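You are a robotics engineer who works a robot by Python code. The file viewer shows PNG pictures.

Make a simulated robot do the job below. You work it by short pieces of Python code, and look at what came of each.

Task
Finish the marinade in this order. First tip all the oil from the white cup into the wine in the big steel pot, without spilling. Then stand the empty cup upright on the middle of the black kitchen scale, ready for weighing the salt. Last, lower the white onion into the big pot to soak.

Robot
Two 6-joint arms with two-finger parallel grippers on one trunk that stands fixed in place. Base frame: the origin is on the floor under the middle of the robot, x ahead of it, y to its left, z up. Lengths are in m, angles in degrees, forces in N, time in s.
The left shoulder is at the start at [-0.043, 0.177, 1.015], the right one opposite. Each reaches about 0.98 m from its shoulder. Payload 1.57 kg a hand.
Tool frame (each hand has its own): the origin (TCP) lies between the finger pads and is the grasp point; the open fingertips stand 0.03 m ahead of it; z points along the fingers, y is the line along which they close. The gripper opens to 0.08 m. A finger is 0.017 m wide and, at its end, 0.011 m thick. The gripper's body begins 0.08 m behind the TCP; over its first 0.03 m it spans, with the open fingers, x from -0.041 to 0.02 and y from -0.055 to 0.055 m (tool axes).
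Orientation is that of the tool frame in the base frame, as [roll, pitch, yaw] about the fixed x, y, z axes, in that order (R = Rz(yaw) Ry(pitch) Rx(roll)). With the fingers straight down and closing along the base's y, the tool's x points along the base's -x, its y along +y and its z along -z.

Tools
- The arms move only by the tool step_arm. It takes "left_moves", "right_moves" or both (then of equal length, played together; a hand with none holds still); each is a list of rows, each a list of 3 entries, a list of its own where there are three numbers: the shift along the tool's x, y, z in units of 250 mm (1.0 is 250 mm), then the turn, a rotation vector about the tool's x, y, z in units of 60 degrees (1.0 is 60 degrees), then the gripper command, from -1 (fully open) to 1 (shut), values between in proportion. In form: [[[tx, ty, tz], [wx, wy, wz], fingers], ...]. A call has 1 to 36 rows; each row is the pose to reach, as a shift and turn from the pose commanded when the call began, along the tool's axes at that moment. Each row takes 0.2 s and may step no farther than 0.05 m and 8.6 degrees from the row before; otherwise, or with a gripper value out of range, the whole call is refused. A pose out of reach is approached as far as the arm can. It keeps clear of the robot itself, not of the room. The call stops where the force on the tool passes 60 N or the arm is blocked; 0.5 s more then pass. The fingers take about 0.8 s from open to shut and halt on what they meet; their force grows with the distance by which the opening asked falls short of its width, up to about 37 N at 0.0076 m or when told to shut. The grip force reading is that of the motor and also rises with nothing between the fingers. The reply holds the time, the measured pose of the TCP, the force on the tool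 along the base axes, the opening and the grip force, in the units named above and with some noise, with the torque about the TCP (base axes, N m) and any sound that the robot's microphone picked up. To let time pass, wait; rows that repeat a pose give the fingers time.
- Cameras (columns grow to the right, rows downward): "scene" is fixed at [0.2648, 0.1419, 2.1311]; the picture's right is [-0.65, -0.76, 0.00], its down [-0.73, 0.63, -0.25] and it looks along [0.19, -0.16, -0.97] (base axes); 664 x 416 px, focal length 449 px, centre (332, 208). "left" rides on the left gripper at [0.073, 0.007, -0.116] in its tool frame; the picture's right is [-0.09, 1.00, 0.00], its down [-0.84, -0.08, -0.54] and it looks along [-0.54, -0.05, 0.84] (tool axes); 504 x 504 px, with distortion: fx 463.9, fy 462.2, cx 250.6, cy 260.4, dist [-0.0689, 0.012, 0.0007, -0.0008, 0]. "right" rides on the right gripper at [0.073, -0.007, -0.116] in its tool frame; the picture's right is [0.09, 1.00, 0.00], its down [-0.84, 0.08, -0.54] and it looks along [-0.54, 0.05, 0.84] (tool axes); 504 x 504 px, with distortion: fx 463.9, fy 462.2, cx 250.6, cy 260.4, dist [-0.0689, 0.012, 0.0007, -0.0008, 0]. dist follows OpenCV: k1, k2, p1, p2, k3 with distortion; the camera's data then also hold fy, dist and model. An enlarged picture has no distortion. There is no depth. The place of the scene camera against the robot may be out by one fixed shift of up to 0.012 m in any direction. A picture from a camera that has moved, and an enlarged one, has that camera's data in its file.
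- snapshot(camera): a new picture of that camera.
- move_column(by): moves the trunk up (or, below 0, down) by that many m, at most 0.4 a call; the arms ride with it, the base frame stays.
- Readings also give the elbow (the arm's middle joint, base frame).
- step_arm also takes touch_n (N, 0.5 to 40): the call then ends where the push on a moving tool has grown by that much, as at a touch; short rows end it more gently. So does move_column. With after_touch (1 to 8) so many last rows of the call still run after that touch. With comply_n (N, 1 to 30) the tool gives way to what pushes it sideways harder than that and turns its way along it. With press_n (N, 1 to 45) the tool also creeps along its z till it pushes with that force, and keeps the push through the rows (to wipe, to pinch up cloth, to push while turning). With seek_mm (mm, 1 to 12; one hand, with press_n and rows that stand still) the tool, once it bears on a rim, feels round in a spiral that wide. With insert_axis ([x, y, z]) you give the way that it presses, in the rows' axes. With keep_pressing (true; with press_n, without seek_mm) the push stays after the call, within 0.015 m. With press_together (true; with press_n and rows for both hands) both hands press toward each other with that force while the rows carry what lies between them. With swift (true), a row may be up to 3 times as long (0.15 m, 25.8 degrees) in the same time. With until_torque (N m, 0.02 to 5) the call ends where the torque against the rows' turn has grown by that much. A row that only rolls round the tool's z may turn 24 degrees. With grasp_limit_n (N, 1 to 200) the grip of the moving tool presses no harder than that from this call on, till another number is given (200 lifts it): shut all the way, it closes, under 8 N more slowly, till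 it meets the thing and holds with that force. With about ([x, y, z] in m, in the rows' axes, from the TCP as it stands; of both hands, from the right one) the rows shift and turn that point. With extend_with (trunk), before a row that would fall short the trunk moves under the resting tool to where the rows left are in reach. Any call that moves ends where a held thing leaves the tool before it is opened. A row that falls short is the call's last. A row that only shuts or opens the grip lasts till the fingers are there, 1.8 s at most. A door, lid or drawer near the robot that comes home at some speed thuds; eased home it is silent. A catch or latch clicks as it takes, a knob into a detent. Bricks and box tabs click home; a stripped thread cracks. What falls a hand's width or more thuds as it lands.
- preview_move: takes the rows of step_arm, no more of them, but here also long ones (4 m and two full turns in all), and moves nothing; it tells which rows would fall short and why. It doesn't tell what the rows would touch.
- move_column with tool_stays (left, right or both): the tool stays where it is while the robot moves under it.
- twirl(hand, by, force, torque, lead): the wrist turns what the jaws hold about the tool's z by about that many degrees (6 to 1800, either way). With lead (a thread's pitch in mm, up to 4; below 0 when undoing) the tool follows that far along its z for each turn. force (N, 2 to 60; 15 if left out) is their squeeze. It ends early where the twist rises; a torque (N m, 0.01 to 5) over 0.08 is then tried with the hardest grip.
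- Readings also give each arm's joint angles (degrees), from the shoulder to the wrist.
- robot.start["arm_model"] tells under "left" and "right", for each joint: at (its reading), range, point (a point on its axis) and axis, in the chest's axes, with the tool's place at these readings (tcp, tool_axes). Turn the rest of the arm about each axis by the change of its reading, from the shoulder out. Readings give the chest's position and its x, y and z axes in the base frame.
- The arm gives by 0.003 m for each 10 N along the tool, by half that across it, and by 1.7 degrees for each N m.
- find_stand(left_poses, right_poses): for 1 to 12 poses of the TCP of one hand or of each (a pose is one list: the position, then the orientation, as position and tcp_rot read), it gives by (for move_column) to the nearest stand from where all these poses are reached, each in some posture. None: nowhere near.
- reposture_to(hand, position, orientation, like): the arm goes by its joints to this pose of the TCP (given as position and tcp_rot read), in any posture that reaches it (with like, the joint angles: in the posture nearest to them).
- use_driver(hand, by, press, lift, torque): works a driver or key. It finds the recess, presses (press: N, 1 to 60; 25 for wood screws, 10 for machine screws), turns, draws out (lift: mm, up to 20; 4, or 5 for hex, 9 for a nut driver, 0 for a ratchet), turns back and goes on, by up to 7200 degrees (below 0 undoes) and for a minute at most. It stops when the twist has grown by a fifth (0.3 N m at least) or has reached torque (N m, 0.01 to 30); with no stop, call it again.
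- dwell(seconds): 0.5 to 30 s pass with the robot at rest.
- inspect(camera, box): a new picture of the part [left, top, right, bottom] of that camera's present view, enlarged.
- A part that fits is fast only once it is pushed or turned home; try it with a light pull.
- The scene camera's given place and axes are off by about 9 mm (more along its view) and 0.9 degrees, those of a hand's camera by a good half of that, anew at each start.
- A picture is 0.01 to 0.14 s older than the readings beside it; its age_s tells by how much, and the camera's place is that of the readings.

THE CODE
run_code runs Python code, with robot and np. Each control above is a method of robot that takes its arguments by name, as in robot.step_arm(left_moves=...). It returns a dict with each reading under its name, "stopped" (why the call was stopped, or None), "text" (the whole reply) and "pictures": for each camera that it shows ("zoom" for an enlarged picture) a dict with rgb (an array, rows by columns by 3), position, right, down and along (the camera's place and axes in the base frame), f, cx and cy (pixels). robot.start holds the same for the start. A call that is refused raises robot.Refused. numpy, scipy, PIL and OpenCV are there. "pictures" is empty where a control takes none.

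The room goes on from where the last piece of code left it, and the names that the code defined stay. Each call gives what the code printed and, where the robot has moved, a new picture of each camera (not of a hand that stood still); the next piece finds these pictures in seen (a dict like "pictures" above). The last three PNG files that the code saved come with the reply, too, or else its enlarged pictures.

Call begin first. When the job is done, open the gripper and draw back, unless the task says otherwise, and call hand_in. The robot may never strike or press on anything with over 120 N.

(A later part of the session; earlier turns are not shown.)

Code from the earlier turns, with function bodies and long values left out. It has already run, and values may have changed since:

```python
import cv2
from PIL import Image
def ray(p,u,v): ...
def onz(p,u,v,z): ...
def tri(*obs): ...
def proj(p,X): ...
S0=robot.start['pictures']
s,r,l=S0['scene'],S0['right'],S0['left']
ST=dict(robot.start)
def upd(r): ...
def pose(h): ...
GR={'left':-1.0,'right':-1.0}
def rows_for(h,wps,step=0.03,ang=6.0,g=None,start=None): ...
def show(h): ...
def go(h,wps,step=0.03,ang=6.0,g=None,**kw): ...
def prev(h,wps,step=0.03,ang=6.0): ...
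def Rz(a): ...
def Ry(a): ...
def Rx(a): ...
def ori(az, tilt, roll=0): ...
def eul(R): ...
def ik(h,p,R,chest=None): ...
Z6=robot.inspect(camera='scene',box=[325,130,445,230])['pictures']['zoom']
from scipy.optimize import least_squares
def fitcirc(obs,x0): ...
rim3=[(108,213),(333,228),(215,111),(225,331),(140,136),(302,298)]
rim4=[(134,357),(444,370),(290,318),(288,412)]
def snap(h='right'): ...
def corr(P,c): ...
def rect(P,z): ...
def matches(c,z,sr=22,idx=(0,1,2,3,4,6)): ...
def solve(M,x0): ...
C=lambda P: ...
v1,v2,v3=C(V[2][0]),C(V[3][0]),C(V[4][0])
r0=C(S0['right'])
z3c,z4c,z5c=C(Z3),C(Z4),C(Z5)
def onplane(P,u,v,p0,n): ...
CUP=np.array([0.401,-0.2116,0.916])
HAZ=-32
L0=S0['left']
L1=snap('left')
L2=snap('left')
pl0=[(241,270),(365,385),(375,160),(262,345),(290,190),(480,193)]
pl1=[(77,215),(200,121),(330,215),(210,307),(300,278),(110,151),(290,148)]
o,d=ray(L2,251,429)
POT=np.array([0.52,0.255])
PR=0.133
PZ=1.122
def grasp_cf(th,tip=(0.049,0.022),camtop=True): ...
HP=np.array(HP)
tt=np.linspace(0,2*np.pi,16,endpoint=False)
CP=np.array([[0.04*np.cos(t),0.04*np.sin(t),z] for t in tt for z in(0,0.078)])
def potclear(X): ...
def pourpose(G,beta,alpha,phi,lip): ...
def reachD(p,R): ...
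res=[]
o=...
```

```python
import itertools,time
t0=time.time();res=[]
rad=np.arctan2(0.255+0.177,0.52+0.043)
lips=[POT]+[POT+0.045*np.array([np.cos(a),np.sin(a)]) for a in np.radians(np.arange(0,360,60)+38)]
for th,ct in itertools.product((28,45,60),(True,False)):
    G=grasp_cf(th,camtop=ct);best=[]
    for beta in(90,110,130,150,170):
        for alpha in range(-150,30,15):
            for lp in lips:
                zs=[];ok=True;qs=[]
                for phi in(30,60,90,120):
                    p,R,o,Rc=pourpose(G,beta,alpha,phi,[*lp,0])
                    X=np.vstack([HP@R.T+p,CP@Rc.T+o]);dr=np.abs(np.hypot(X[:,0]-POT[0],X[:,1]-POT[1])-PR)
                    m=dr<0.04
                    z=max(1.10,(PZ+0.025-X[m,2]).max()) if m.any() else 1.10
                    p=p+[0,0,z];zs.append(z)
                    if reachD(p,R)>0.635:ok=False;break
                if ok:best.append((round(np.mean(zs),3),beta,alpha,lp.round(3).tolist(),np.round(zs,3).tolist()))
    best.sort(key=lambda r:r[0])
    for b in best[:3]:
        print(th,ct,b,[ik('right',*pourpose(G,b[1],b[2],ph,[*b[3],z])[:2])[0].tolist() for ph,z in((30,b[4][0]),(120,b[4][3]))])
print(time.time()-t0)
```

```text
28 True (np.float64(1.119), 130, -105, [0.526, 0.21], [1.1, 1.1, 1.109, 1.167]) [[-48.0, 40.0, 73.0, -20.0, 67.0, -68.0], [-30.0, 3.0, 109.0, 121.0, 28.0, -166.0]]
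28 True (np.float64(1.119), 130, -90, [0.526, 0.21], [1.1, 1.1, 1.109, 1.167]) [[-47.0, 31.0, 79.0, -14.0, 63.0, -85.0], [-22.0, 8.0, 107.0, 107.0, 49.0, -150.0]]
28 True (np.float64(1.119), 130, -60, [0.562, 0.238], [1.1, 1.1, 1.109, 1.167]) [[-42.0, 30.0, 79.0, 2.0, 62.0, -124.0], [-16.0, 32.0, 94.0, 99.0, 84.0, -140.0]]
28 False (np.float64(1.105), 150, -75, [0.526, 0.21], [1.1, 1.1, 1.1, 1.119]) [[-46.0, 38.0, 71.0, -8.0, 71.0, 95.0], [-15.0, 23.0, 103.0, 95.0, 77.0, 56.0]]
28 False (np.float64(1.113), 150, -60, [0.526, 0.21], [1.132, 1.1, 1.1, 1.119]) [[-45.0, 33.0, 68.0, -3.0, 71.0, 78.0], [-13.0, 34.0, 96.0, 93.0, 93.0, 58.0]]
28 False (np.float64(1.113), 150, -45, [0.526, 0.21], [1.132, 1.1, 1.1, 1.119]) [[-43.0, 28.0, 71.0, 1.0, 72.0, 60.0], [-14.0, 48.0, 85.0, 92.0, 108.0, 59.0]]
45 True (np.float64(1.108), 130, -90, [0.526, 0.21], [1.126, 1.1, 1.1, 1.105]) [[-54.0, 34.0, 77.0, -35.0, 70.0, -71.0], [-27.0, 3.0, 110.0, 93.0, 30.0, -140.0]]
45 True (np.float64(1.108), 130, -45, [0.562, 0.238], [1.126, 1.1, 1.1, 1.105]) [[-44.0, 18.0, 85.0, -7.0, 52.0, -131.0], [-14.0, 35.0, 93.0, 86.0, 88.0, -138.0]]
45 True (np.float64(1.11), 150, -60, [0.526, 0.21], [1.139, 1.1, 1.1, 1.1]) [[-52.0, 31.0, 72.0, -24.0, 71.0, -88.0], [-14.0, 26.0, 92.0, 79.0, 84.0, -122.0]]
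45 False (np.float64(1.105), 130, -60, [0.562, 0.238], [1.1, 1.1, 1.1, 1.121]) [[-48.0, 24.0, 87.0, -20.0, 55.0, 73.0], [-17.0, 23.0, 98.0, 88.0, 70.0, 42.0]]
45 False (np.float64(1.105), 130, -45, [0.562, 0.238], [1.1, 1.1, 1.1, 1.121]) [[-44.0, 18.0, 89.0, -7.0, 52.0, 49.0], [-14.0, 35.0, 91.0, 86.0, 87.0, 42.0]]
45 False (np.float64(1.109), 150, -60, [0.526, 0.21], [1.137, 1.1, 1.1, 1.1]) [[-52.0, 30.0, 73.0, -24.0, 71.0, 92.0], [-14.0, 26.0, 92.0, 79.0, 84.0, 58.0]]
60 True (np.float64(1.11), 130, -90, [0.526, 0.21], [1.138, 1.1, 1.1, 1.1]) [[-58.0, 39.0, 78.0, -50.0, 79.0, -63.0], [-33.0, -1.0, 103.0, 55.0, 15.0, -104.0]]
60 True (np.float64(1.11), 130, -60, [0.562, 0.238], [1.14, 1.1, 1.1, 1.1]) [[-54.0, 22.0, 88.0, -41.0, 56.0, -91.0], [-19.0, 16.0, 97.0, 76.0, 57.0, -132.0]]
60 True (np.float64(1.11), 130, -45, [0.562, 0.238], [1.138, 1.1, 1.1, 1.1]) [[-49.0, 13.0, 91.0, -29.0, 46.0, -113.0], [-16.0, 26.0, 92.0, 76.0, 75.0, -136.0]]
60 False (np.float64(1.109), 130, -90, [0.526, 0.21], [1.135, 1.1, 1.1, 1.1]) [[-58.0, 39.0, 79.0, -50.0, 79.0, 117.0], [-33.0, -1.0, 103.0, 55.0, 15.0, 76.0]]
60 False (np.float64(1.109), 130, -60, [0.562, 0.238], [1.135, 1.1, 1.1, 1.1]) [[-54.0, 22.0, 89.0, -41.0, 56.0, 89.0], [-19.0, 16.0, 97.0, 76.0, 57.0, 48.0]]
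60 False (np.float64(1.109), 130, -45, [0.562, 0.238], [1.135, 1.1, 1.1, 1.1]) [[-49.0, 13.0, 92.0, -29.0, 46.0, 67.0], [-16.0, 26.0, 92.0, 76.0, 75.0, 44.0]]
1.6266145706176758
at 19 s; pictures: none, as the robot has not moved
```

```python
print('oil bottle top',tri((r0,350,277),(Z6,203,279)), onz(v1,470,122,0.93))
def armpts(p,R):
    cp,ca=np.array(ST['chest position']),np.array(ST['chest axes']).T
    q=ik('right',p,R)[0];y=-np.radians(q[0]);rad=ca@np.array([np.cos(y),np.sin(y),0]);up=ca[:,2]
    w=p-0.22*R[:,2];w5=w-0.1*rad;b=np.radians(q[2]);el=w5-0.317*(np.sin(b)*rad+np.cos(b)*up)
    return np.array([w+0.02*rad,w,w-0.05*rad,w5]+[w5+(el-w5)*t for t in(0.15,0.3,0.5,0.75)])
def botclear(X):
    out=[]
    for c,top,sh,rb in(((0.435,-0.075),1.19,1.13,0.035),((0.535,0.495),1.30,1.22,0.052)):
        r=np.hypot(X[:,0]-c[0],X[:,1]-c[1])
        out.append(min(np.hypot(np.maximum(r-0.018,0),np.maximum(X[:,2]-top,0)).min(),np.hypot(np.maximum(r-rb,0),np.maximum(X[:,2]-sh,0)).min()))
    return min(out)
def clears(p,R,o=None,Rc=None):
    X=HP@R.T+p
    if o is not None:X=np.vstack([X,CP@Rc.T+o])
    A=armpts(p,R)
    return min(potclear(X),potclear(A)-0.055),min(botclear(X),botclear(A)-0.055)
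t0=time.time()
lips=[POT]+[POT+0.03*np.array([np.cos(a),np.sin(a)]) for a in np.radians(np.arange(0,360,60)+38)]
for th,ct in((28,True),(28,False),(45,True)):
    G=grasp_cf(th,camtop=ct);best=[]
    for beta in(-150,-135,-120,-105,105,120,135,150):
        for alpha in (range(-150,-20,15) if beta>0 else range(105,220,15)):
            for lp in lips:
                zs=[];ok=True
                for phi in(30,60,90,115):
                    p,R,o,Rc=pourpose(G,beta,alpha,phi,[*lp,0])
                    X=np.vstack([HP@R.T+p,CP@Rc.T+o]);dr=np.abs(np.hypot(X[:,0]-POT[0],X[:,1]-POT[1])-PR)
                    m=dr<0.04
                    z=max(1.11,(PZ+0.025-X[m,2]).max()) if m.any() else 1.11
                    p=p+[0,0,z];zs.append(z)
                    if reachD(p,R)>0.635:ok=False;break
                    c=clears(p,R)
                    if c[0]<0.02 or c[1]<0.05:ok=False;break
                if ok:best.append((round(np.mean(zs),3),beta,alpha,lp.round(3).tolist(),np.round(zs,3).tolist()))
    best.sort(key=lambda r:r[0])
    for b in best[:6]:
        print(th,ct,b,[ik('right',*pourpose(G,b[1],b[2],ph,[*b[3],z])[:2])[0].tolist() for ph,z in((30,b[4][0]),(115,b[4][3]))])
print(time.time()-t0)
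```

```text
oil bottle top (array([ 0.441 , -0.0726,  1.1806]), [0.0006, 0.0006]) [ 0.4347 -0.0799  0.93  ]
28 True (np.float64(1.124), 120, -105, [0.524, 0.225], [1.11, 1.11, 1.114, 1.162]) [[-49.0, 35.0, 77.0, -23.0, 63.0, -74.0], [-35.0, 5.0, 110.0, 129.0, 22.0, 174.0]]
28 True (np.float64(1.127), -135, 120, [0.516, 0.285], [1.123, 1.11, 1.113, 1.161]) [[-39.0, 28.0, 75.0, -17.0, 67.0, 142.0], [-61.0, 48.0, 85.0, -100.0, 102.0, 132.0]]
28 True (np.float64(1.127), -135, 135, [0.516, 0.285], [1.123, 1.11, 1.113, 1.161]) [[-36.0, 31.0, 72.0, -10.0, 64.0, 123.0], [-61.0, 34.0, 95.0, -100.0, 87.0, 134.0]]
28 True (np.float64(1.128), -120, 120, [0.516, 0.285], [1.11, 1.11, 1.123, 1.17]) [[-42.0, 23.0, 84.0, -25.0, 65.0, 161.0], [-61.0, 41.0, 94.0, -105.0, 98.0, 145.0]]
28 True (np.float64(1.128), -120, 180, [0.492, 0.266], [1.11, 1.11, 1.123, 1.17]) [[-30.0, 34.0, 75.0, 12.0, 60.0, 79.0], [-44.0, 5.0, 110.0, -130.0, 24.0, 177.0]]
28 True (np.float64(1.13), -120, 135, [0.516, 0.285], [1.11, 1.11, 1.123, 1.176]) [[-38.0, 24.0, 83.0, -17.0, 59.0, 141.0], [-60.0, 29.0, 101.0, -106.0, 82.0, 148.0]]
28 False (np.float64(1.116), -150, 120, [0.492, 0.266], [1.132, 1.11, 1.11, 1.111]) [[-36.0, 29.0, 70.0, -11.0, 72.0, -56.0], [-61.0, 50.0, 88.0, -95.0, 108.0, -60.0]]
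28 False (np.float64(1.116), -135, 120, [0.516, 0.285], [1.11, 1.11, 1.11, 1.133]) [[-39.0, 28.0, 78.0, -17.0, 67.0, -38.0], [-61.0, 48.0, 90.0, -100.0, 102.0, -48.0]]
28 False (np.float64(1.116), -135, 135, [0.516, 0.285], [1.11, 1.11, 1.11, 1.133]) [[-36.0, 31.0, 75.0, -10.0, 64.0, -57.0], [-61.0, 35.0, 100.0, -100.0, 87.0, -46.0]]
28 False (np.float64(1.116), -135, 165, [0.492, 0.266], [1.11, 1.11, 1.11, 1.133]) [[-31.0, 37.0, 71.0, 4.0, 64.0, -96.0], [-55.0, 12.0, 110.0, -104.0, 51.0, -42.0]]
28 False (np.float64(1.123), -135, 120, [0.492, 0.266], [1.14, 1.11, 1.11, 1.133]) [[-39.0, 22.0, 75.0, -17.0, 67.0, -38.0], [-62.0, 42.0, 95.0, -100.0, 103.0, -48.0]]
28 False (np.float64(1.123), -135, 135, [0.492, 0.266], [1.14, 1.11, 1.11, 1.133]) [[-36.0, 25.0, 73.0, -10.0, 64.0, -57.0], [-62.0, 30.0, 103.0, -100.0, 88.0, -47.0]]
45 True (np.float64(1.117), -150, 120, [0.492, 0.266], [1.139, 1.11, 1.11, 1.11]) [[-29.0, 22.0, 74.0, 8.0, 63.0, 111.0], [-62.0, 41.0, 83.0, -80.0, 100.0, 124.0]]
45 True (np.float64(1.117), -150, 135, [0.492, 0.266], [1.139, 1.11, 1.11, 1.11]) [[-27.0, 32.0, 68.0, 14.0, 68.0, 92.0], [-62.0, 28.0, 92.0, -81.0, 85.0, 120.0]]
45 True (np.float64(1.12), -135, 120, [0.492, 0.266], [1.148, 1.11, 1.11, 1.11]) [[-33.0, 13.0, 80.0, -0.0, 54.0, 128.0], [-63.0, 32.0, 96.0, -87.0, 92.0, 134.0]]
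45 True (np.float64(1.12), -135, 135, [0.516, 0.285], [1.13, 1.11, 1.11, 1.131]) [[-29.0, 25.0, 77.0, 11.0, 57.0, 106.0], [-60.0, 25.0, 96.0, -88.0, 75.0, 132.0]]
45 True (np.float64(1.12), -135, 135, [0.492, 0.266], [1.148, 1.11, 1.11, 1.11]) [[-29.0, 19.0, 77.0, 12.0, 57.0, 105.0], [-61.0, 21.0, 102.0, -88.0, 76.0, 132.0]]
45 True (np.float64(1.125), -135, 120, [0.516, 0.285], [1.148, 1.11, 1.11, 1.131]) [[-33.0, 18.0, 78.0, -0.0, 54.0, 129.0], [-62.0, 37.0, 89.0, -87.0, 91.0, 134.0]]
2.933927297592163
at 19 s; pictures: none, as the robot has not moved
```

```python
pl,Rl=np.array([0.22,0.66,1.42]),ori(-52,18)
print(ik('left',pl,Rl)[0])
go('left',[(pl,Rl)])
G=grasp_cf(28)
pg,Rg=CUP+Rz(HAZ)@G[0],Rz(HAZ)@G[1]
print(pg,eul(Rg))
pre=pg-0.08*Rg[:,2]
print(ik('right',pre,Rg)[0])
go('right',[([0.52,-0.29,1.12],Rg)],g=0.0)
go('right',[(pre,Rg)],step=0.02)
```

```text
Traceback (most recent call last):
  File "code15", line 3, in <module>
    print(ik('left',pl,Rl)[0])
          ~~~~~~~~~~~~~~~~^^^
TypeError: 'NoneType' object is not subscriptable
at 19 s; pictures: none, as the robot has not moved
```

```python
pl,Rl=np.array([0.13,0.60,1.35]),ori(-40,15)
print(ik('left',pl,Rl)[0])
go('left',[([0.25,0.52,1.37],ori(-30,30)),(pl,Rl)])
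G=grasp_cf(28)
pg,Rg=CUP+Rz(HAZ)@G[0],Rz(HAZ)@G[1]
print(pg,eul(Rg))
pre=pg-0.08*Rg[:,2]
print(ik('right',pre,Rg)[0])
go('right',[([0.52,-0.29,1.12],Rg)],g=0.0)
go('right',[(pre,Rg)],step=0.02)
```

```text
Traceback (most recent call last):
  File "code16", line 3, in <module>
    print(ik('left',pl,Rl)[0])
          ~~~~~~~~~~~~~~~~^^^
TypeError: 'NoneType' object is not subscriptable
at 19 s; pictures: none, as the robot has not moved
```

```python
pl,Rl=np.array([0.14,0.58,1.27]),ori(-35,25)
print(ik('left',pl,Rl)[0],ik('left',[0.23,0.50,1.34],ori(-30,35))[0])
go('left',[([0.23,0.50,1.34],ori(-30,35)),(pl,Rl)])
G=grasp_cf(28)
pg,Rg=CUP+Rz(HAZ)@G[0],Rz(HAZ)@G[1]
print(pg,eul(Rg))
pre=pg-0.08*Rg[:,2]
print(ik('right',pre,Rg)[0])
go('right',[([0.52,-0.29,1.12],Rg)],g=0.0)
go('right',[(pre,Rg)],step=0.02)
```

```text
[  83.   12.   66.   29.  101. -117.] [  75.    6.   55.   41.   97. -104.]
left t 21.1 pos [0.1394, 0.5813, 1.2696] rot [-179.7, 25.2, 145.4] F [-0.7, 0.2, 0.9] T [0.0, 0.03, 0.01] w 0.0799 gf 0.1 q [83.6, 11.7, 0.0, 66.5, 29.3, 101.1, -116.1] stop None
[ 0.4545 -0.245   0.9645] [180. -28. 148.]
[ 14.  33.  90.  11. 110.  19.]
right t 25.6 pos [0.5235, -0.2878, 1.12] rot [-179.2, -28.0, 141.4] F [0.1, -0.2, -0.7] T [0.0, 0.01, 0.0] w 0.04 gf 0.0 q [15.9, 46.6, 0.0, 64.0, 12.1, 109.4, 23.5] stop None
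right hand out of reach, approached as far as the arm can: row 20 (row 20: the arm would meet the robot's body; short by 0.005 m and 6.0 degrees)
right t 27.0 pos [0.4886, -0.2652, 1.0354] rot [179.6, -27.8, 148.4] F [-0.3, -0.4, -0.4] T [-0.01, -0.03, 0.0] w 0.04 gf 0.0 q [13.7, 33.3, 0.0, 89.8, 10.8, 109.7, 18.9] stop None
at 27 s; pictures: scene, right, left
```

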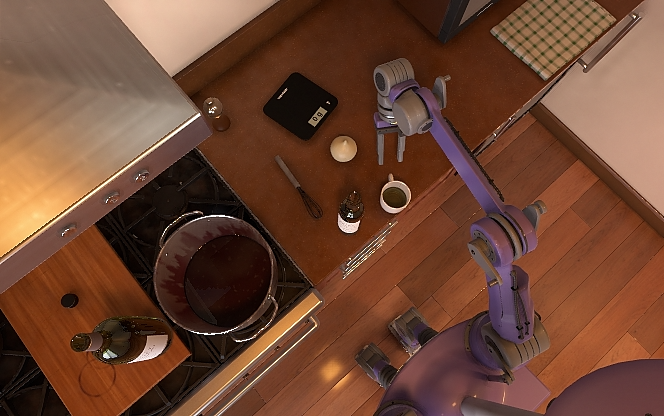

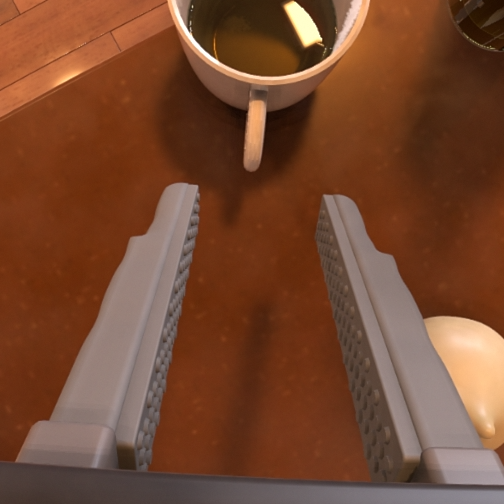

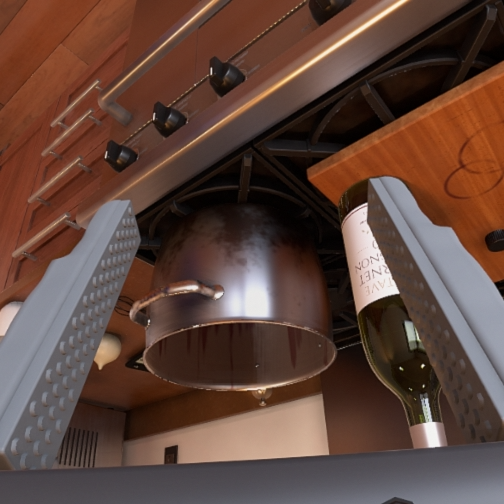

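```python
Pp=C(seen['right']);p,R=pose('right')
def tool_on_z(P,u,v,zt,h='right'):
    p,R=pose(h);return R.T@(onplane(P,u,v,p+zt*R[:,2],R[:,2])-p)
print('tips',tool_on_z(Pp,198,185,0.03),tool_on_z(Pp,323,195,0.03),tool_on_z(Pp,199,213,0.03),tool_on_z(Pp,317,232,0.03))
for q,z in(((259,92),0.983),((257,125),0.979),((253,165),0.962)):
    X=onz(Pp,*q,z);print(X,R.T@(X-p),Rz(-HAZ)@(X-CUP))
print(fitcirc([(z3c,rim3),(z4c,rim4),(v1,[(258,58),(386,56),(322,123)]),(Pp,[(167,0),(200,57),(262,85),(330,62),(369,0)])],[0.41,-0.2,0.98,0.04]))
im=seen['right']['rgb'].copy()
t=np.linspace(0,2*np.pi,60)
for q in proj(Pp,np.stack([CUP[0]+0.0395*np.cos(t),CUP[1]+0.0395*np.sin(t),0.9934+0*t],1)):cv2.circle(im,tuple(int(a) for a in q),1,(0,255,0),-1)
for a,b in[(0.0353,0.9373),(0.0459,0.9392),(0.055,0.9453),(0.0618,0.956),(0.0635,0.9659),(0.0607,0.9737),(0.0521,0.9793),(0.0428,0.9805)]:
    q=proj(Pp,CUP+Rz(HAZ)@[a,0,b-0.916])[0];cv2.circle(im,tuple(int(a) for a in q),1,(0,0,255),-1)
Image.fromarray(im[0:260,130:390]).resize((780,780)).save('o.png')
```

```text
tips [ 0.0066 -0.0198  0.03  ] [0.0065 0.0231 0.03  ] [-0.004  -0.0192  0.03  ] [-0.008   0.0233  0.03  ]
[ 0.4364 -0.2333  0.983 ] [ 0.0297 -0.0007  0.0749] [0.0415 0.0004 0.067 ]
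[ 0.4471 -0.2395  0.979 ] [ 0.0169 -0.0003  0.0727] [0.0539 0.0008 0.063 ]
[ 0.4592 -0.2468  0.962 ] [-0.0036 -0.0003  0.0811] [0.0681 0.001  0.046 ]
(array([ 0.4014, -0.2118,  0.993 ,  0.0395]), np.float64(0.002201141911531356))
at 27 s; pictures: o.png
```

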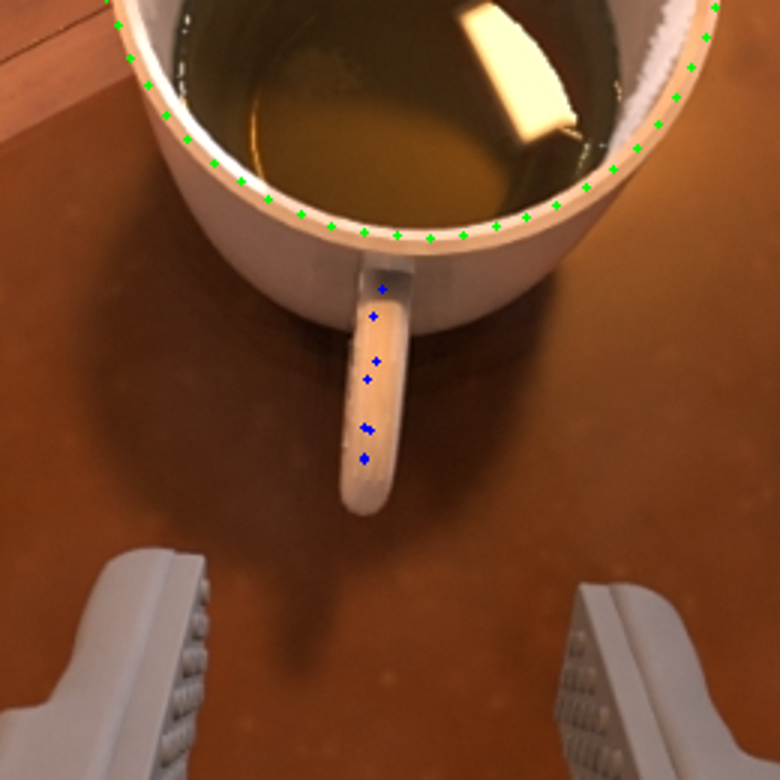

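```python
G=grasp_cf(26,tip=(0.0505,0.020))
pg,Rg=CUP+Rz(HAZ)@(G[0]+[0,-0.0008,0]),Rz(HAZ)@G[1]
prev('right',[(pg-0.06*Rg[:,2],Rg),(pg,Rg)],step=0.01)
go('right',[(pg-0.06*Rg[:,2],Rg),(pg-0.025*Rg[:,2],Rg)],step=0.01,touch_n=4)
Image.fromarray(snap()['rgb']).save('a.png')
go('right',[(pg,Rg)],step=0.005,touch_n=4)
print(pg)
```

```text
every row is in reach
right t 29.8 pos [0.4629, -0.2513, 0.9843] rot [-179.7, -25.9, 148.0] F [-0.3, 0.7, 0.3] T [-0.02, 0.0, -0.03] w 0.04 gf 0.1 q [12.5, 29.2, 0.0, 101.4, 9.9, 107.9, 20.2] stop None
right t 31.3 pos [0.4561, -0.2468, 0.9636] rot [-179.7, -25.9, 147.6] F [-0.8, -0.7, -0.4] T [0.05, -0.01, 0.01] w 0.04 gf 0.0 q [12.2, 29.0, 0.0, 105.6, 10.2, 107.7, 20.9] stop None
[ 0.4546 -0.246   0.963 ]
at 31 s; pictures: scene, right, a.png
```

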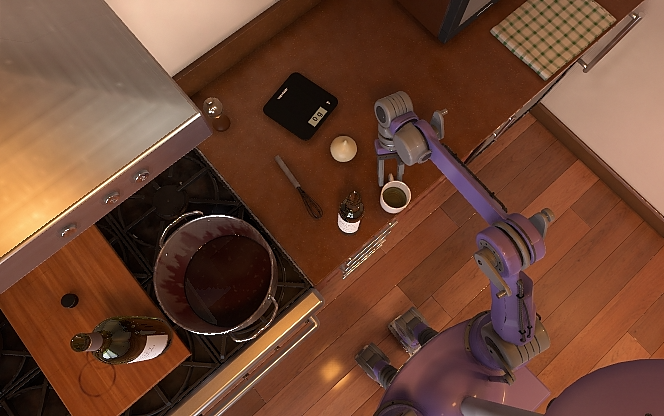

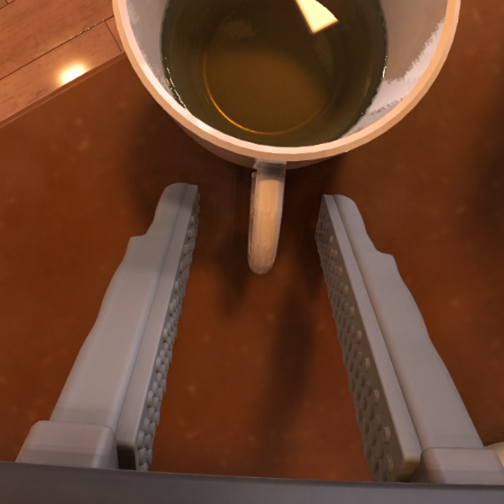

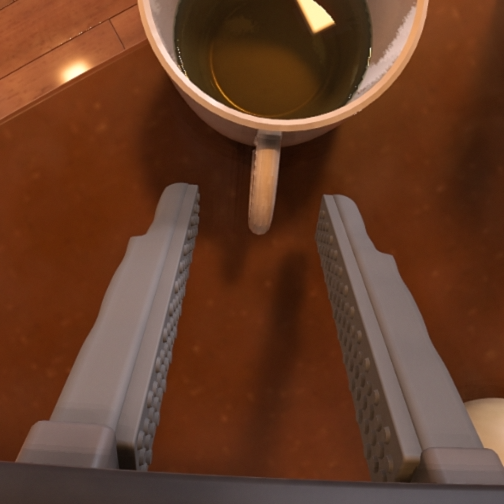

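```python
p,R=pose('right')
print(proj(C(seen['right']),[p,p+0.0085*R[:,0],p-0.0085*R[:,0],p+0.03*R[:,2]]))
go('right',[(pg+0.001*Rg[:,1]+0.0005*Rg[:,0],Rg)],step=0.002,touch_n=4)
def grip(h,vals,**kw):
    GR[h]=vals[-1]
    r=upd(robot.step_arm(**{h+'_moves':[[[0,0,0],[0,0,0],float(v)] for v in vals]},**kw));show(h);return r
grip('right',[0.2,0.4,0.5,0.6,0.6])
Image.fromarray(snap()['rgb']).save('a.png')
```

```text
[[255.2263 256.1217]
 [257.7601 231.0279]
 [252.8487 279.6354]
 [254.9585 211.6422]]
right t 32.1 pos [0.4537, -0.2449, 0.9634] rot [179.8, -26.3, 148.3] F [-0.1, 0.8, -0.2] T [0.02, 0.02, 0.01] w 0.04 gf 0.1 q [12.2, 28.9, 0.0, 105.8, 10.7, 108.0, 20.4] stop None
right t 33.4 pos [0.4531, -0.2449, 0.9646] rot [179.8, -26.3, 148.3] F [0.2, 0.0, -0.5] T [0.0, 0.03, 0.03] w 0.0158 gf 0.1 q [12.1, 28.9, 0.0, 105.9, 10.7, 108.0, 20.5] stop None
at 33 s; pictures: scene, right, a.png
```

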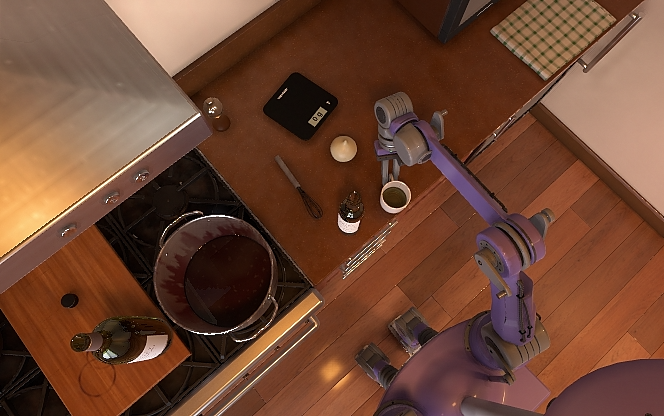

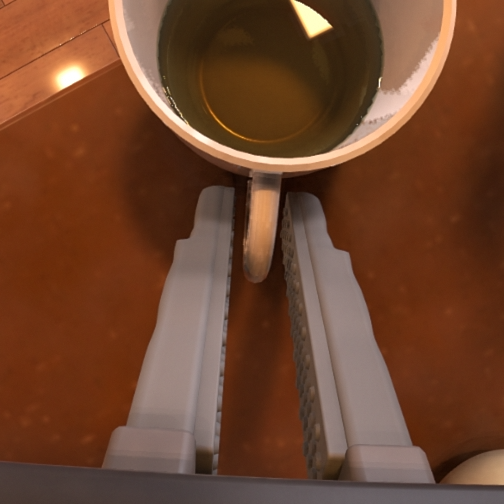

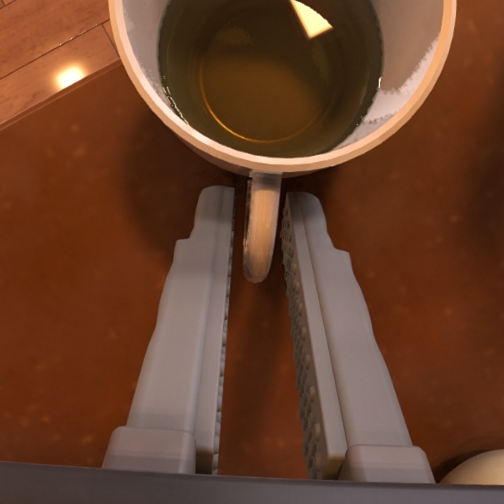

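```python
F0=np.array(upd(robot.dwell(seconds=1.0))['right_ft_force']);print(F0)
grip('right',[0.7,0.78,0.86,0.94,1,1,1])
A0=snap();Image.fromarray(A0['rgb']).save('a.png')
pG,RG=pose('right')
go('right',[(pG+[0,0,0.02],RG)],step=0.005)
upd(robot.dwell(seconds=1.5));show('right')
```

```text
[-0.1 -0.2 -0.2]
right t 41.6 pos [0.4531, -0.2451, 0.9647] rot [179.9, -26.2, 148.3] F [-0.7, -0.1, -0.3] T [-0.06, 0.03, 0.02] w 0.0071 gf 19.1 q [12.1, 28.9, 0.0, 105.8, 10.5, 108.0, 20.5] stop None
right t 43.1 pos [0.4548, -0.2457, 0.9831] rot [179.8, -26.1, 148.3] F [-0.2, -0.9, -0.7] T [-0.01, 0.0, -0.01] w 0.0083 gf 0.0 q [12.3, 27.7, 0.0, 102.8, 10.5, 107.8, 20.3] stop None
right t 44.6 pos [0.4548, -0.2457, 0.9832] rot [179.7, -26.1, 148.4] F [-0.1, -0.6, -0.6] T [0.04, -0.05, 0.03] w 0.0065 gf 36.8 q [12.3, 27.6, 0.0, 102.8, 10.6, 107.8, 20.2] stop None
at 45 s; pictures: scene, right, a.png
```

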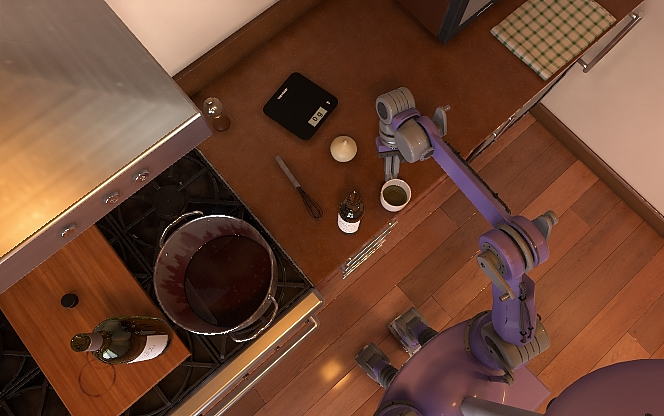

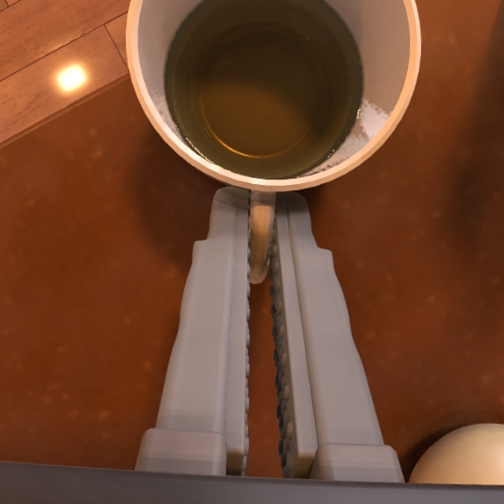

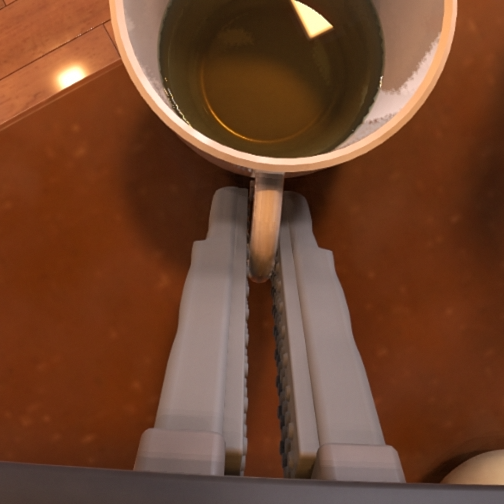

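```python
Pp=C(seen['right'])
pts=[(127,40),(140,108),(190,168),(265,192),(340,169),(400,108),(422,35)]
print(fitcirc([(Pp,pts)],[0.401,-0.212,0.993,0.0395]))
im=seen['right']['rgb'].copy()
for q in proj(Pp,np.stack([CUP[0]+0.0395*np.cos(t),CUP[1]+0.0395*np.sin(t),0.9934+0*t],1)):cv2.circle(im,tuple(int(a) for a in q),1,(0,255,0),-1)
Image.fromarray(im[0:300,110:440]).resize((825,750)).save('o.png')
Z8=robot.inspect(camera='scene',box=[325,130,445,230])['pictures']['zoom']
Image.fromarray(np.vstack([Z6['rgb'],Z8['rgb']])).save('cmp.png')
```

```text
(array([ 0.4403, -0.2449,  1.1177,  0.    ]), np.float64(1.468300195942858e-06))
at 45 s; pictures: o.png, cmp.png
```

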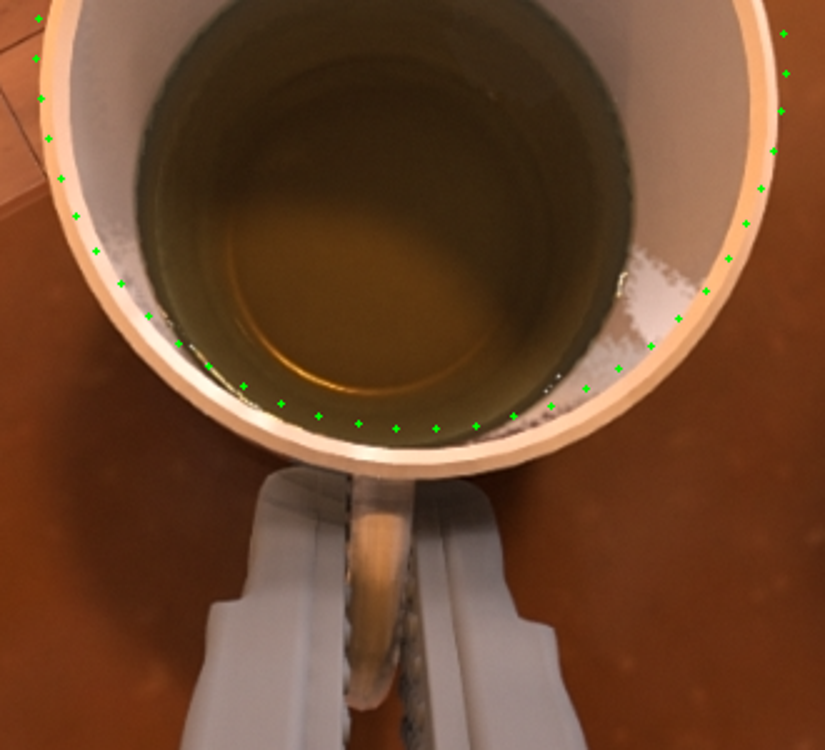

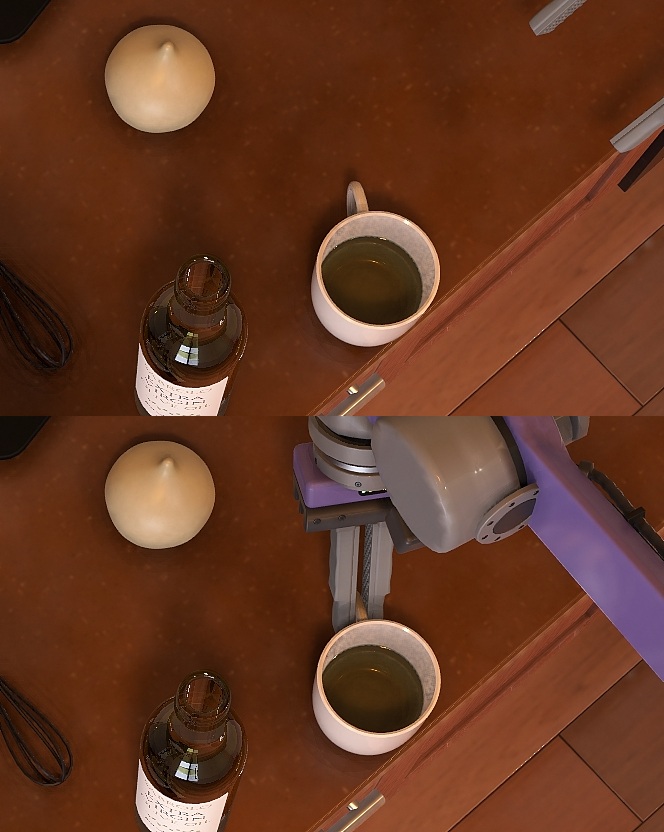

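```python
grip('right',[0.2,0.2,0.2,0.2])
upd(robot.dwell(seconds=1.0));show('right')
Q=snap();Pp=C(Q)
def rimpts(P,c,r=0.0395,nrm=None):
    # outer edge of the bright rim along radial scans
    g=cv2.GaussianBlur(P['rgb'].astype(np.float32).sum(2),(0,0),0.8);out=[]
    for a in np.linspace(0,2*np.pi,72,endpoint=False):
        rr=np.linspace(r-0.008,r+0.008,80);uv=proj(P,np.stack([c[0]+rr*np.cos(a),c[1]+rr*np.sin(a),c[2]+0*rr],1)).astype(np.float32)
        if uv.min()<2 or uv.max()>500:continue
        v=cv2.remap(g,uv[None,:,0],uv[None,:,1],cv2.INTER_LINEAR)[0];d=np.diff(v);i=d.argmin()
        if d[i]<-20:out.append(uv[i])
    return np.array(out)
def fitrim(P,c0,r=0.0398):
    pts=rimpts(P,c0)
    def f(x):return np.array([np.hypot(*(onz(P,*q,x[2])[:2]-x[:2]))-r for q in pts])
    o=least_squares(f,c0,loss='soft_l1',f_scale=0.0003);return o.x,len(pts),np.median(np.abs(o.fun))
print('before',fitrim(C(A0),[0.401,-0.212,0.993]));print('now',fitrim(Pp,[0.405,-0.214,0.993]))
Image.fromarray(Q['rgb']).save('a.png')
```

```text
right t 46.0 pos [0.4548, -0.2457, 0.9832] rot [179.7, -26.1, 148.4] F [0.0, -0.7, 0.4] T [0.0, 0.0, 0.0] w 0.0316 gf 0.1 q [12.3, 27.6, 0.0, 102.8, 10.6, 107.8, 20.2] stop None
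right t 47.0 pos [0.4548, -0.2457, 0.9832] rot [179.7, -26.1, 148.4] F [-0.1, -0.1, -0.8] T [0.02, 0.03, 0.0] w 0.0316 gf 0.0 q [12.3, 27.6, 0.0, 102.8, 10.6, 107.8, 20.2] stop None
before (array([ 0.4022, -0.2102,  0.9924]), 35, np.float64(7.380254697731542e-05))
now (array([ 0.4043, -0.2142,  0.9906]), 41, np.float64(5.0218787193495595e-05))
at 47 s; pictures: scene, right, a.png
```

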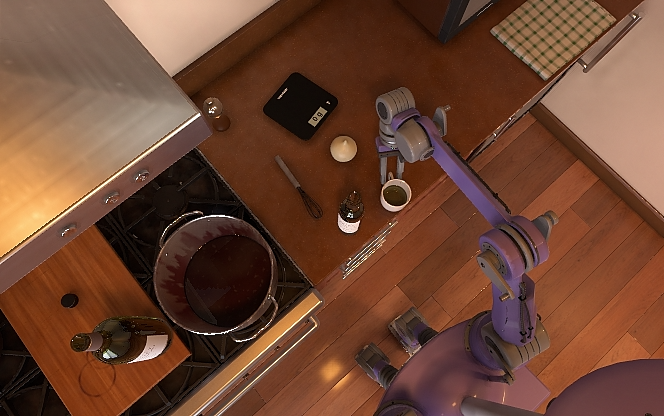

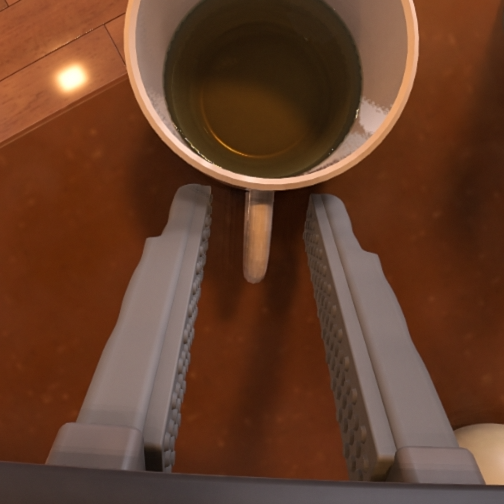

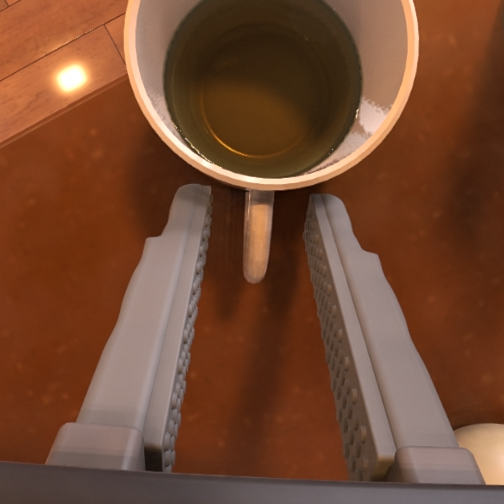

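```python
p,R=pose('right')
pg2=np.array([0.4531,-0.2451,0.9635])+[0.0035,-0.0032,0]
go('right',[(pg2,R)],step=0.004,touch_n=4)
Image.fromarray(snap()['rgb']).save('a.png')
```

```text
right t 48.5 pos [0.4546, -0.2485, 0.9636] rot [179.7, -26.1, 148.4] F [0.0, 0.5, -0.3] T [0.03, 0.01, 0.02] w 0.0316 gf 0.1 q [12.5, 29.1, 0.0, 105.6, 10.5, 107.8, 20.1] stop None
at 49 s; pictures: scene, right, a.png
```

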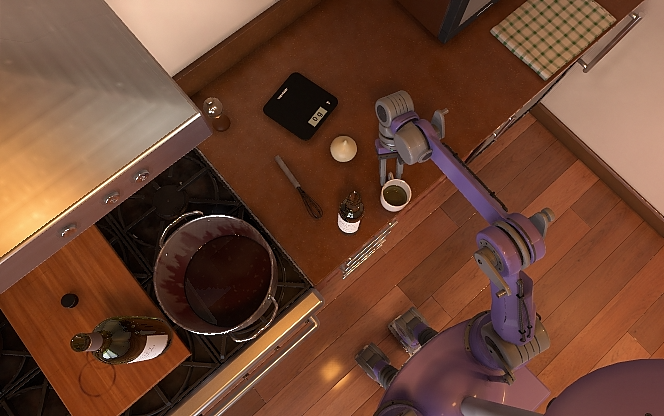

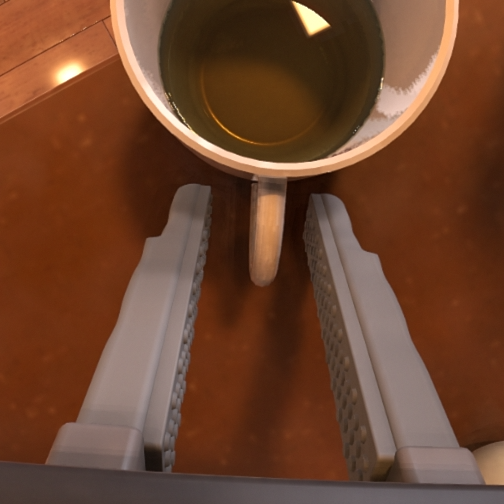

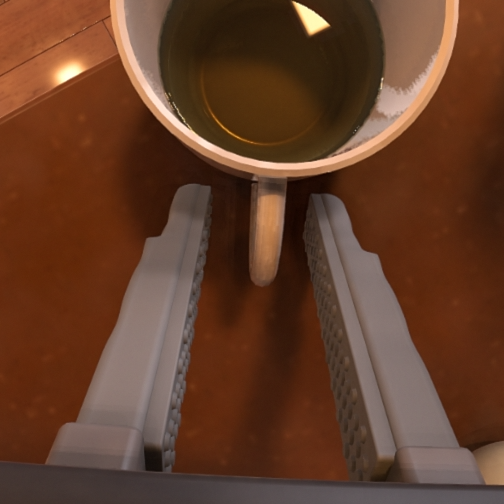

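```python
p,R=pose('right')
go('right',[(p+0.0013*R[:,1]-0.001*R[:,0],R)],step=0.002)
grip('right',[0.65,0.65,0.65])
grip('right',[1,1,1,1,1])
upd(robot.dwell(seconds=1.5));show('right')
A0=snap();Image.fromarray(A0['rgb']).save('a.png')
pG,RG=pose('right')
if ST['right_gripper_force']>30:
    go('right',[(pG+[0,0,0.015],RG)],step=0.003)
    upd(robot.dwell(seconds=1.5));show('right')
```

```text
right t 49.2 pos [0.4558, -0.2476, 0.9632] rot [179.7, -26.1, 148.4] F [-0.1, -0.6, 0.3] T [-0.02, 0.01, -0.01] w 0.0316 gf 0.0 q [12.3, 29.3, 0.0, 105.7, 10.5, 107.8, 20.2] stop None
right t 50.1 pos [0.4558, -0.2476, 0.9632] rot [179.7, -26.1, 148.4] F [0.0, 0.1, -0.5] T [0.01, 0.01, 0.04] w 0.0139 gf 0.1 q [12.3, 29.3, 0.0, 105.7, 10.5, 107.8, 20.2] stop None
right t 51.8 pos [0.4558, -0.2476, 0.9632] rot [179.8, -26.2, 148.3] F [-0.1, 0.9, -0.2] T [-0.03, 0.05, 0.06] w 0.0072 gf 37.1 q [12.3, 29.4, 0.0, 105.6, 10.5, 107.9, 20.2] stop None
right t 53.2 pos [0.4558, -0.2476, 0.9632] rot [179.8, -26.2, 148.3] F [-1.2, 0.4, 0.3] T [-0.03, 0.07, 0.01] w 0.0072 gf 37.5 q [12.3, 29.4, 0.0, 105.6, 10.5, 107.9, 20.2] stop None
right t 54.8 pos [0.4563, -0.2476, 0.9778] rot [179.7, -26.1, 148.3] F [0.3, -0.3, -2.4] T [-0.08, -0.13, 0.0] w 0.0072 gf 37.5 q [12.5, 28.3, 0.0, 103.4, 10.6, 107.8, 20.1] stop None
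right t 56.3 pos [0.4564, -0.2473, 0.9775] rot [179.7, -26.1, 148.3] F [0.1, 0.3, -2.6] T [-0.06, -0.12, 0.0] w 0.0072 gf 36.6 q [12.4, 28.3, 0.0, 103.4, 10.6, 107.8, 20.1] stop None
at 56 s; pictures: scene, right, a.png
```

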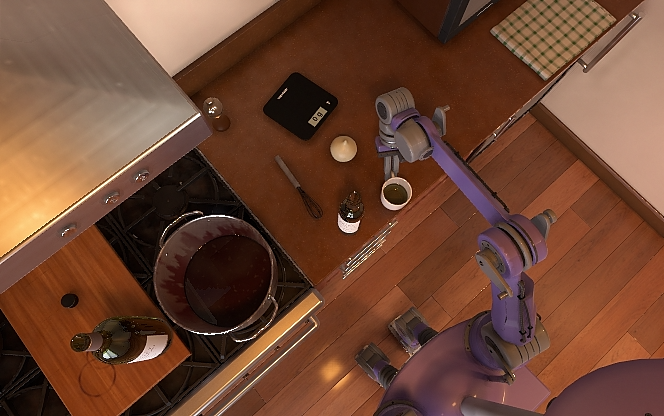

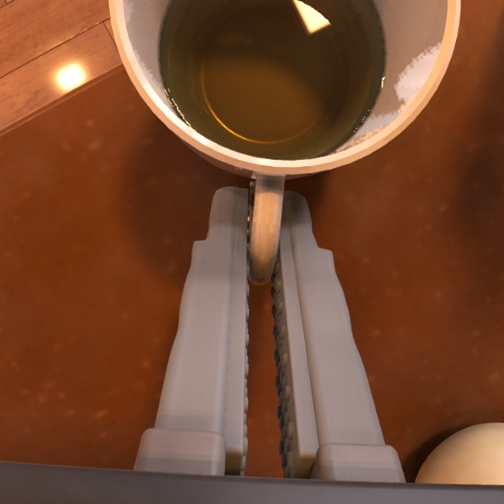

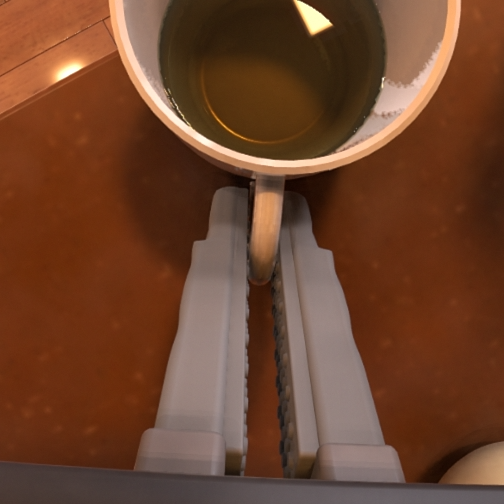

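```python
c,n_,e=fitrim(C(A0),[0.405,-0.213,0.992]);print(c,n_,e)
cupo=np.array([c[0],c[1],0.916]);haz=np.degrees(np.arctan2(pG[1]-c[1],pG[0]-c[0]));print(haz)
Rc0=Rz(haz);GG=(Rc0.T@(pG-cupo),Rc0.T@RG);print(GG)
def cuppose(o,az):return np.array(o)+Rz(az)@GG[0],Rz(az)@GG[1]
def cupnow():
    p,R=pose('right');Rc=R@GG[1].T;return p-Rc@GG[0],Rc
def chk(p,R):
    Rc=R@GG[1].T;o=p-Rc@GG[0];q=ik('right',p,R)
    return round(reachD(p,R),3),(q[0].tolist(),np.round(clears(p,R,o,Rc),3).tolist()) if q else None
carry=[([0.41,-0.235,1.02],-45),([0.42,-0.24,1.14],-75),([0.42,-0.20,1.22],-100),([0.42,-0.07,1.225],-110),([0.43,0.05,1.22],-110),([0.47,0.15,1.17],-105),([0.49,0.22,1.15],-100)]
for o,a in carry:print(o,a,chk(*cuppose(o,a)))
BETA=-135
PH=[0,15,30,45,60,75,90,105,120,130]
AL=[125,128,132,135,138,140,142,144,145,145]
LX=[0.47,0.495,0.512,0.518,0.518,0.518,0.518,0.518,0.518,0.518]
LY=[0.265,0.272,0.278,0.278,0.278,0.278,0.278,0.278,0.278,0.278]
LZ=[1.20,1.165,1.135,1.115,1.11,1.11,1.122,1.15,1.18,1.205]
def pp(phi):
    f=lambda A:np.interp(phi,PH,A)
    return pourpose(GG,BETA,f(AL),phi,[f(LX),f(LY),f(LZ)])
for ph in PH:print(ph,pp(ph)[2],chk(*pp(ph)[:2]))
```

```text
[ 0.4051 -0.2146  0.9918] 35 5.764314999155695e-05
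-33.04112813932741
(array([0.0605, 0.    , 0.0472]), array([[-0.897 , -0.0219, -0.4415],
       [-0.021 ,  0.9998, -0.0068],
       [ 0.4415,  0.0031, -0.8973]]))
[0.41, -0.235, 1.02] -45 (np.float64(0.557), ([18.0, 24.0, 89.0, 14.0, 107.0, 27.0], [0.33, 0.088]))
[0.42, -0.24, 1.14] -75 (np.float64(0.59), ([25.0, 18.0, 71.0, 23.0, 101.0, 49.0], [0.333, 0.091]))
[0.42, -0.2, 1.22] -100 (np.float64(0.593), ([25.0, 8.0, 60.0, 28.0, 91.0, 72.0], [0.309, 0.074]))
[0.42, -0.07, 1.225] -110 (np.float64(0.562), ([7.0, -3.0, 60.0, 27.0, 78.0, 98.0], [0.196, 0.036]))
[0.43, 0.05, 1.22] -110 (np.float64(0.567), ([-12.0, -1.0, 61.0, 22.0, 71.0, 115.0], [0.11, 0.073]))
[0.47, 0.15, 1.17] -105 (np.float64(0.577), ([-22.0, 10.0, 69.0, 20.0, 69.0, 121.0], [0.048, 0.113]))
[0.49, 0.22, 1.15] -100 (np.float64(0.605), ([-28.0, 21.0, 68.0, 19.0, 69.0, 121.0], [0.055, 0.161]))
0 [0.4927 0.2326 1.1226] (np.float64(0.594), ([-29.0, 21.0, 73.0, 19.0, 69.0, 122.0], [0.042, 0.154]))
15 [0.5308 0.2261 1.1005] (np.float64(0.614), ([-32.0, 27.0, 71.0, 3.0, 67.0, 124.0], [0.042, 0.162]))
30 [0.5608 0.2238 1.0877] (np.float64(0.621), ([-37.0, 31.0, 71.0, -13.0, 66.0, 126.0], [0.046, 0.153]))
45 [0.5765 0.2196 1.0882] (np.float64(0.612), ([-42.0, 30.0, 75.0, -30.0, 66.0, 130.0], [0.037, 0.146]))
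60 [0.5825 0.2199 1.1055] (np.float64(0.597), ([-47.0, 29.0, 79.0, -46.0, 68.0, 133.0], [0.039, 0.133]))
75 [0.5831 0.2234 1.1281] (np.float64(0.579), ([-51.0, 28.0, 85.0, -62.0, 71.0, 135.0], [0.045, 0.127]))
90 [0.579  0.2303 1.1615] (np.float64(0.561), ([-55.0, 27.0, 91.0, -78.0, 74.0, 136.0], [0.031, 0.127]))
105 [0.5702 0.2401 1.2082] (np.float64(0.546), ([-58.0, 27.0, 95.0, -92.0, 76.0, 135.0], [0.03, 0.126]))
120 [0.5567 0.2509 1.2529] (np.float64(0.532), ([-59.0, 27.0, 100.0, -107.0, 77.0, 133.0], [0.033, 0.12]))
130 [0.5458 0.2586 1.285 ] (np.float64(0.526), ([-60.0, 28.0, 102.0, -117.0, 78.0, 132.0], [0.03, 0.119]))
at 56 s; pictures: none, as the robot has not moved
```

```python
carry[2]=([0.42,-0.20,1.235],-100);carry[3]=([0.42,-0.07,1.24],-110);carry[4]=([0.43,0.05,1.23],-110)
W=[cuppose(*c_) for c_ in carry]
prev('right',W+[pp(ph)[:2] for ph in PH],step=0.1,ang=20)
go('right',W[:3],step=0.013,ang=3.5)
o,Rc=cupnow();print(o,np.degrees(np.arccos(Rc[2,2])))
```

```text
every row is in reach
right t 62.2 pos [0.4115, -0.2607, 1.281] rot [179.9, -26.5, 81.1] F [0.2, -0.8, -2.7] T [-0.14, -0.01, 0.0] w 0.0072 gf 37.8 q [25.5, 9.4, 0.0, 56.8, 28.3, 91.7, 72.2] stop None
[ 0.4222 -0.2009  1.2341] 0.31309728480230753
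at 62 s; pictures: scene, right
```

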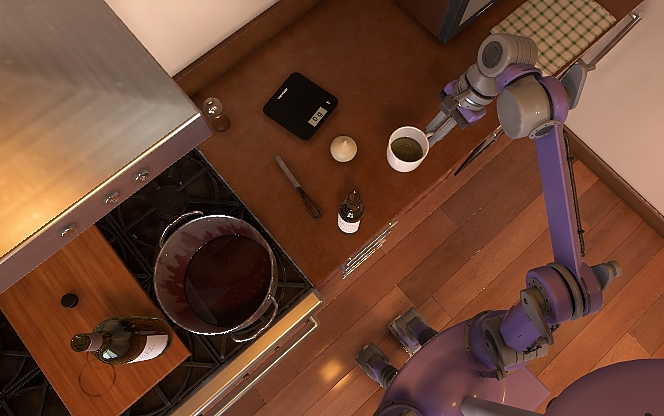

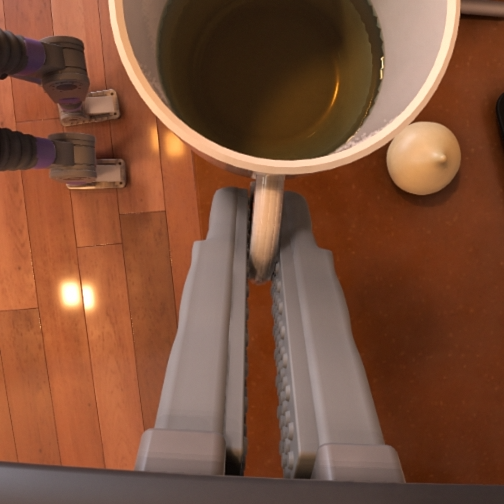

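```python
go('right',[W[3],W[4],cuppose([0.47,0.15,1.19],-105),cuppose([0.495,0.23,1.155],-100)],step=0.014,ang=3.5)
o,Rc=cupnow();print(o,np.degrees(np.arccos(Rc[2,2])))
Lq=snap('left');Image.fromarray(Lq['rgb']).save('a.png')
```

```text
right t 69.7 pos [0.4811, 0.1709, 1.202] rot [179.9, -26.1, 81.2] F [-0.2, -0.4, -2.6] T [-0.15, 0.05, 0.03] w 0.0072 gf 37.4 q [-28.7, 23.1, 0.0, 66.4, 18.6, 68.8, 122.4] stop None
[0.4916 0.2304 1.1547] 0.13437868610173137
at 70 s; pictures: scene, right, a.png
```

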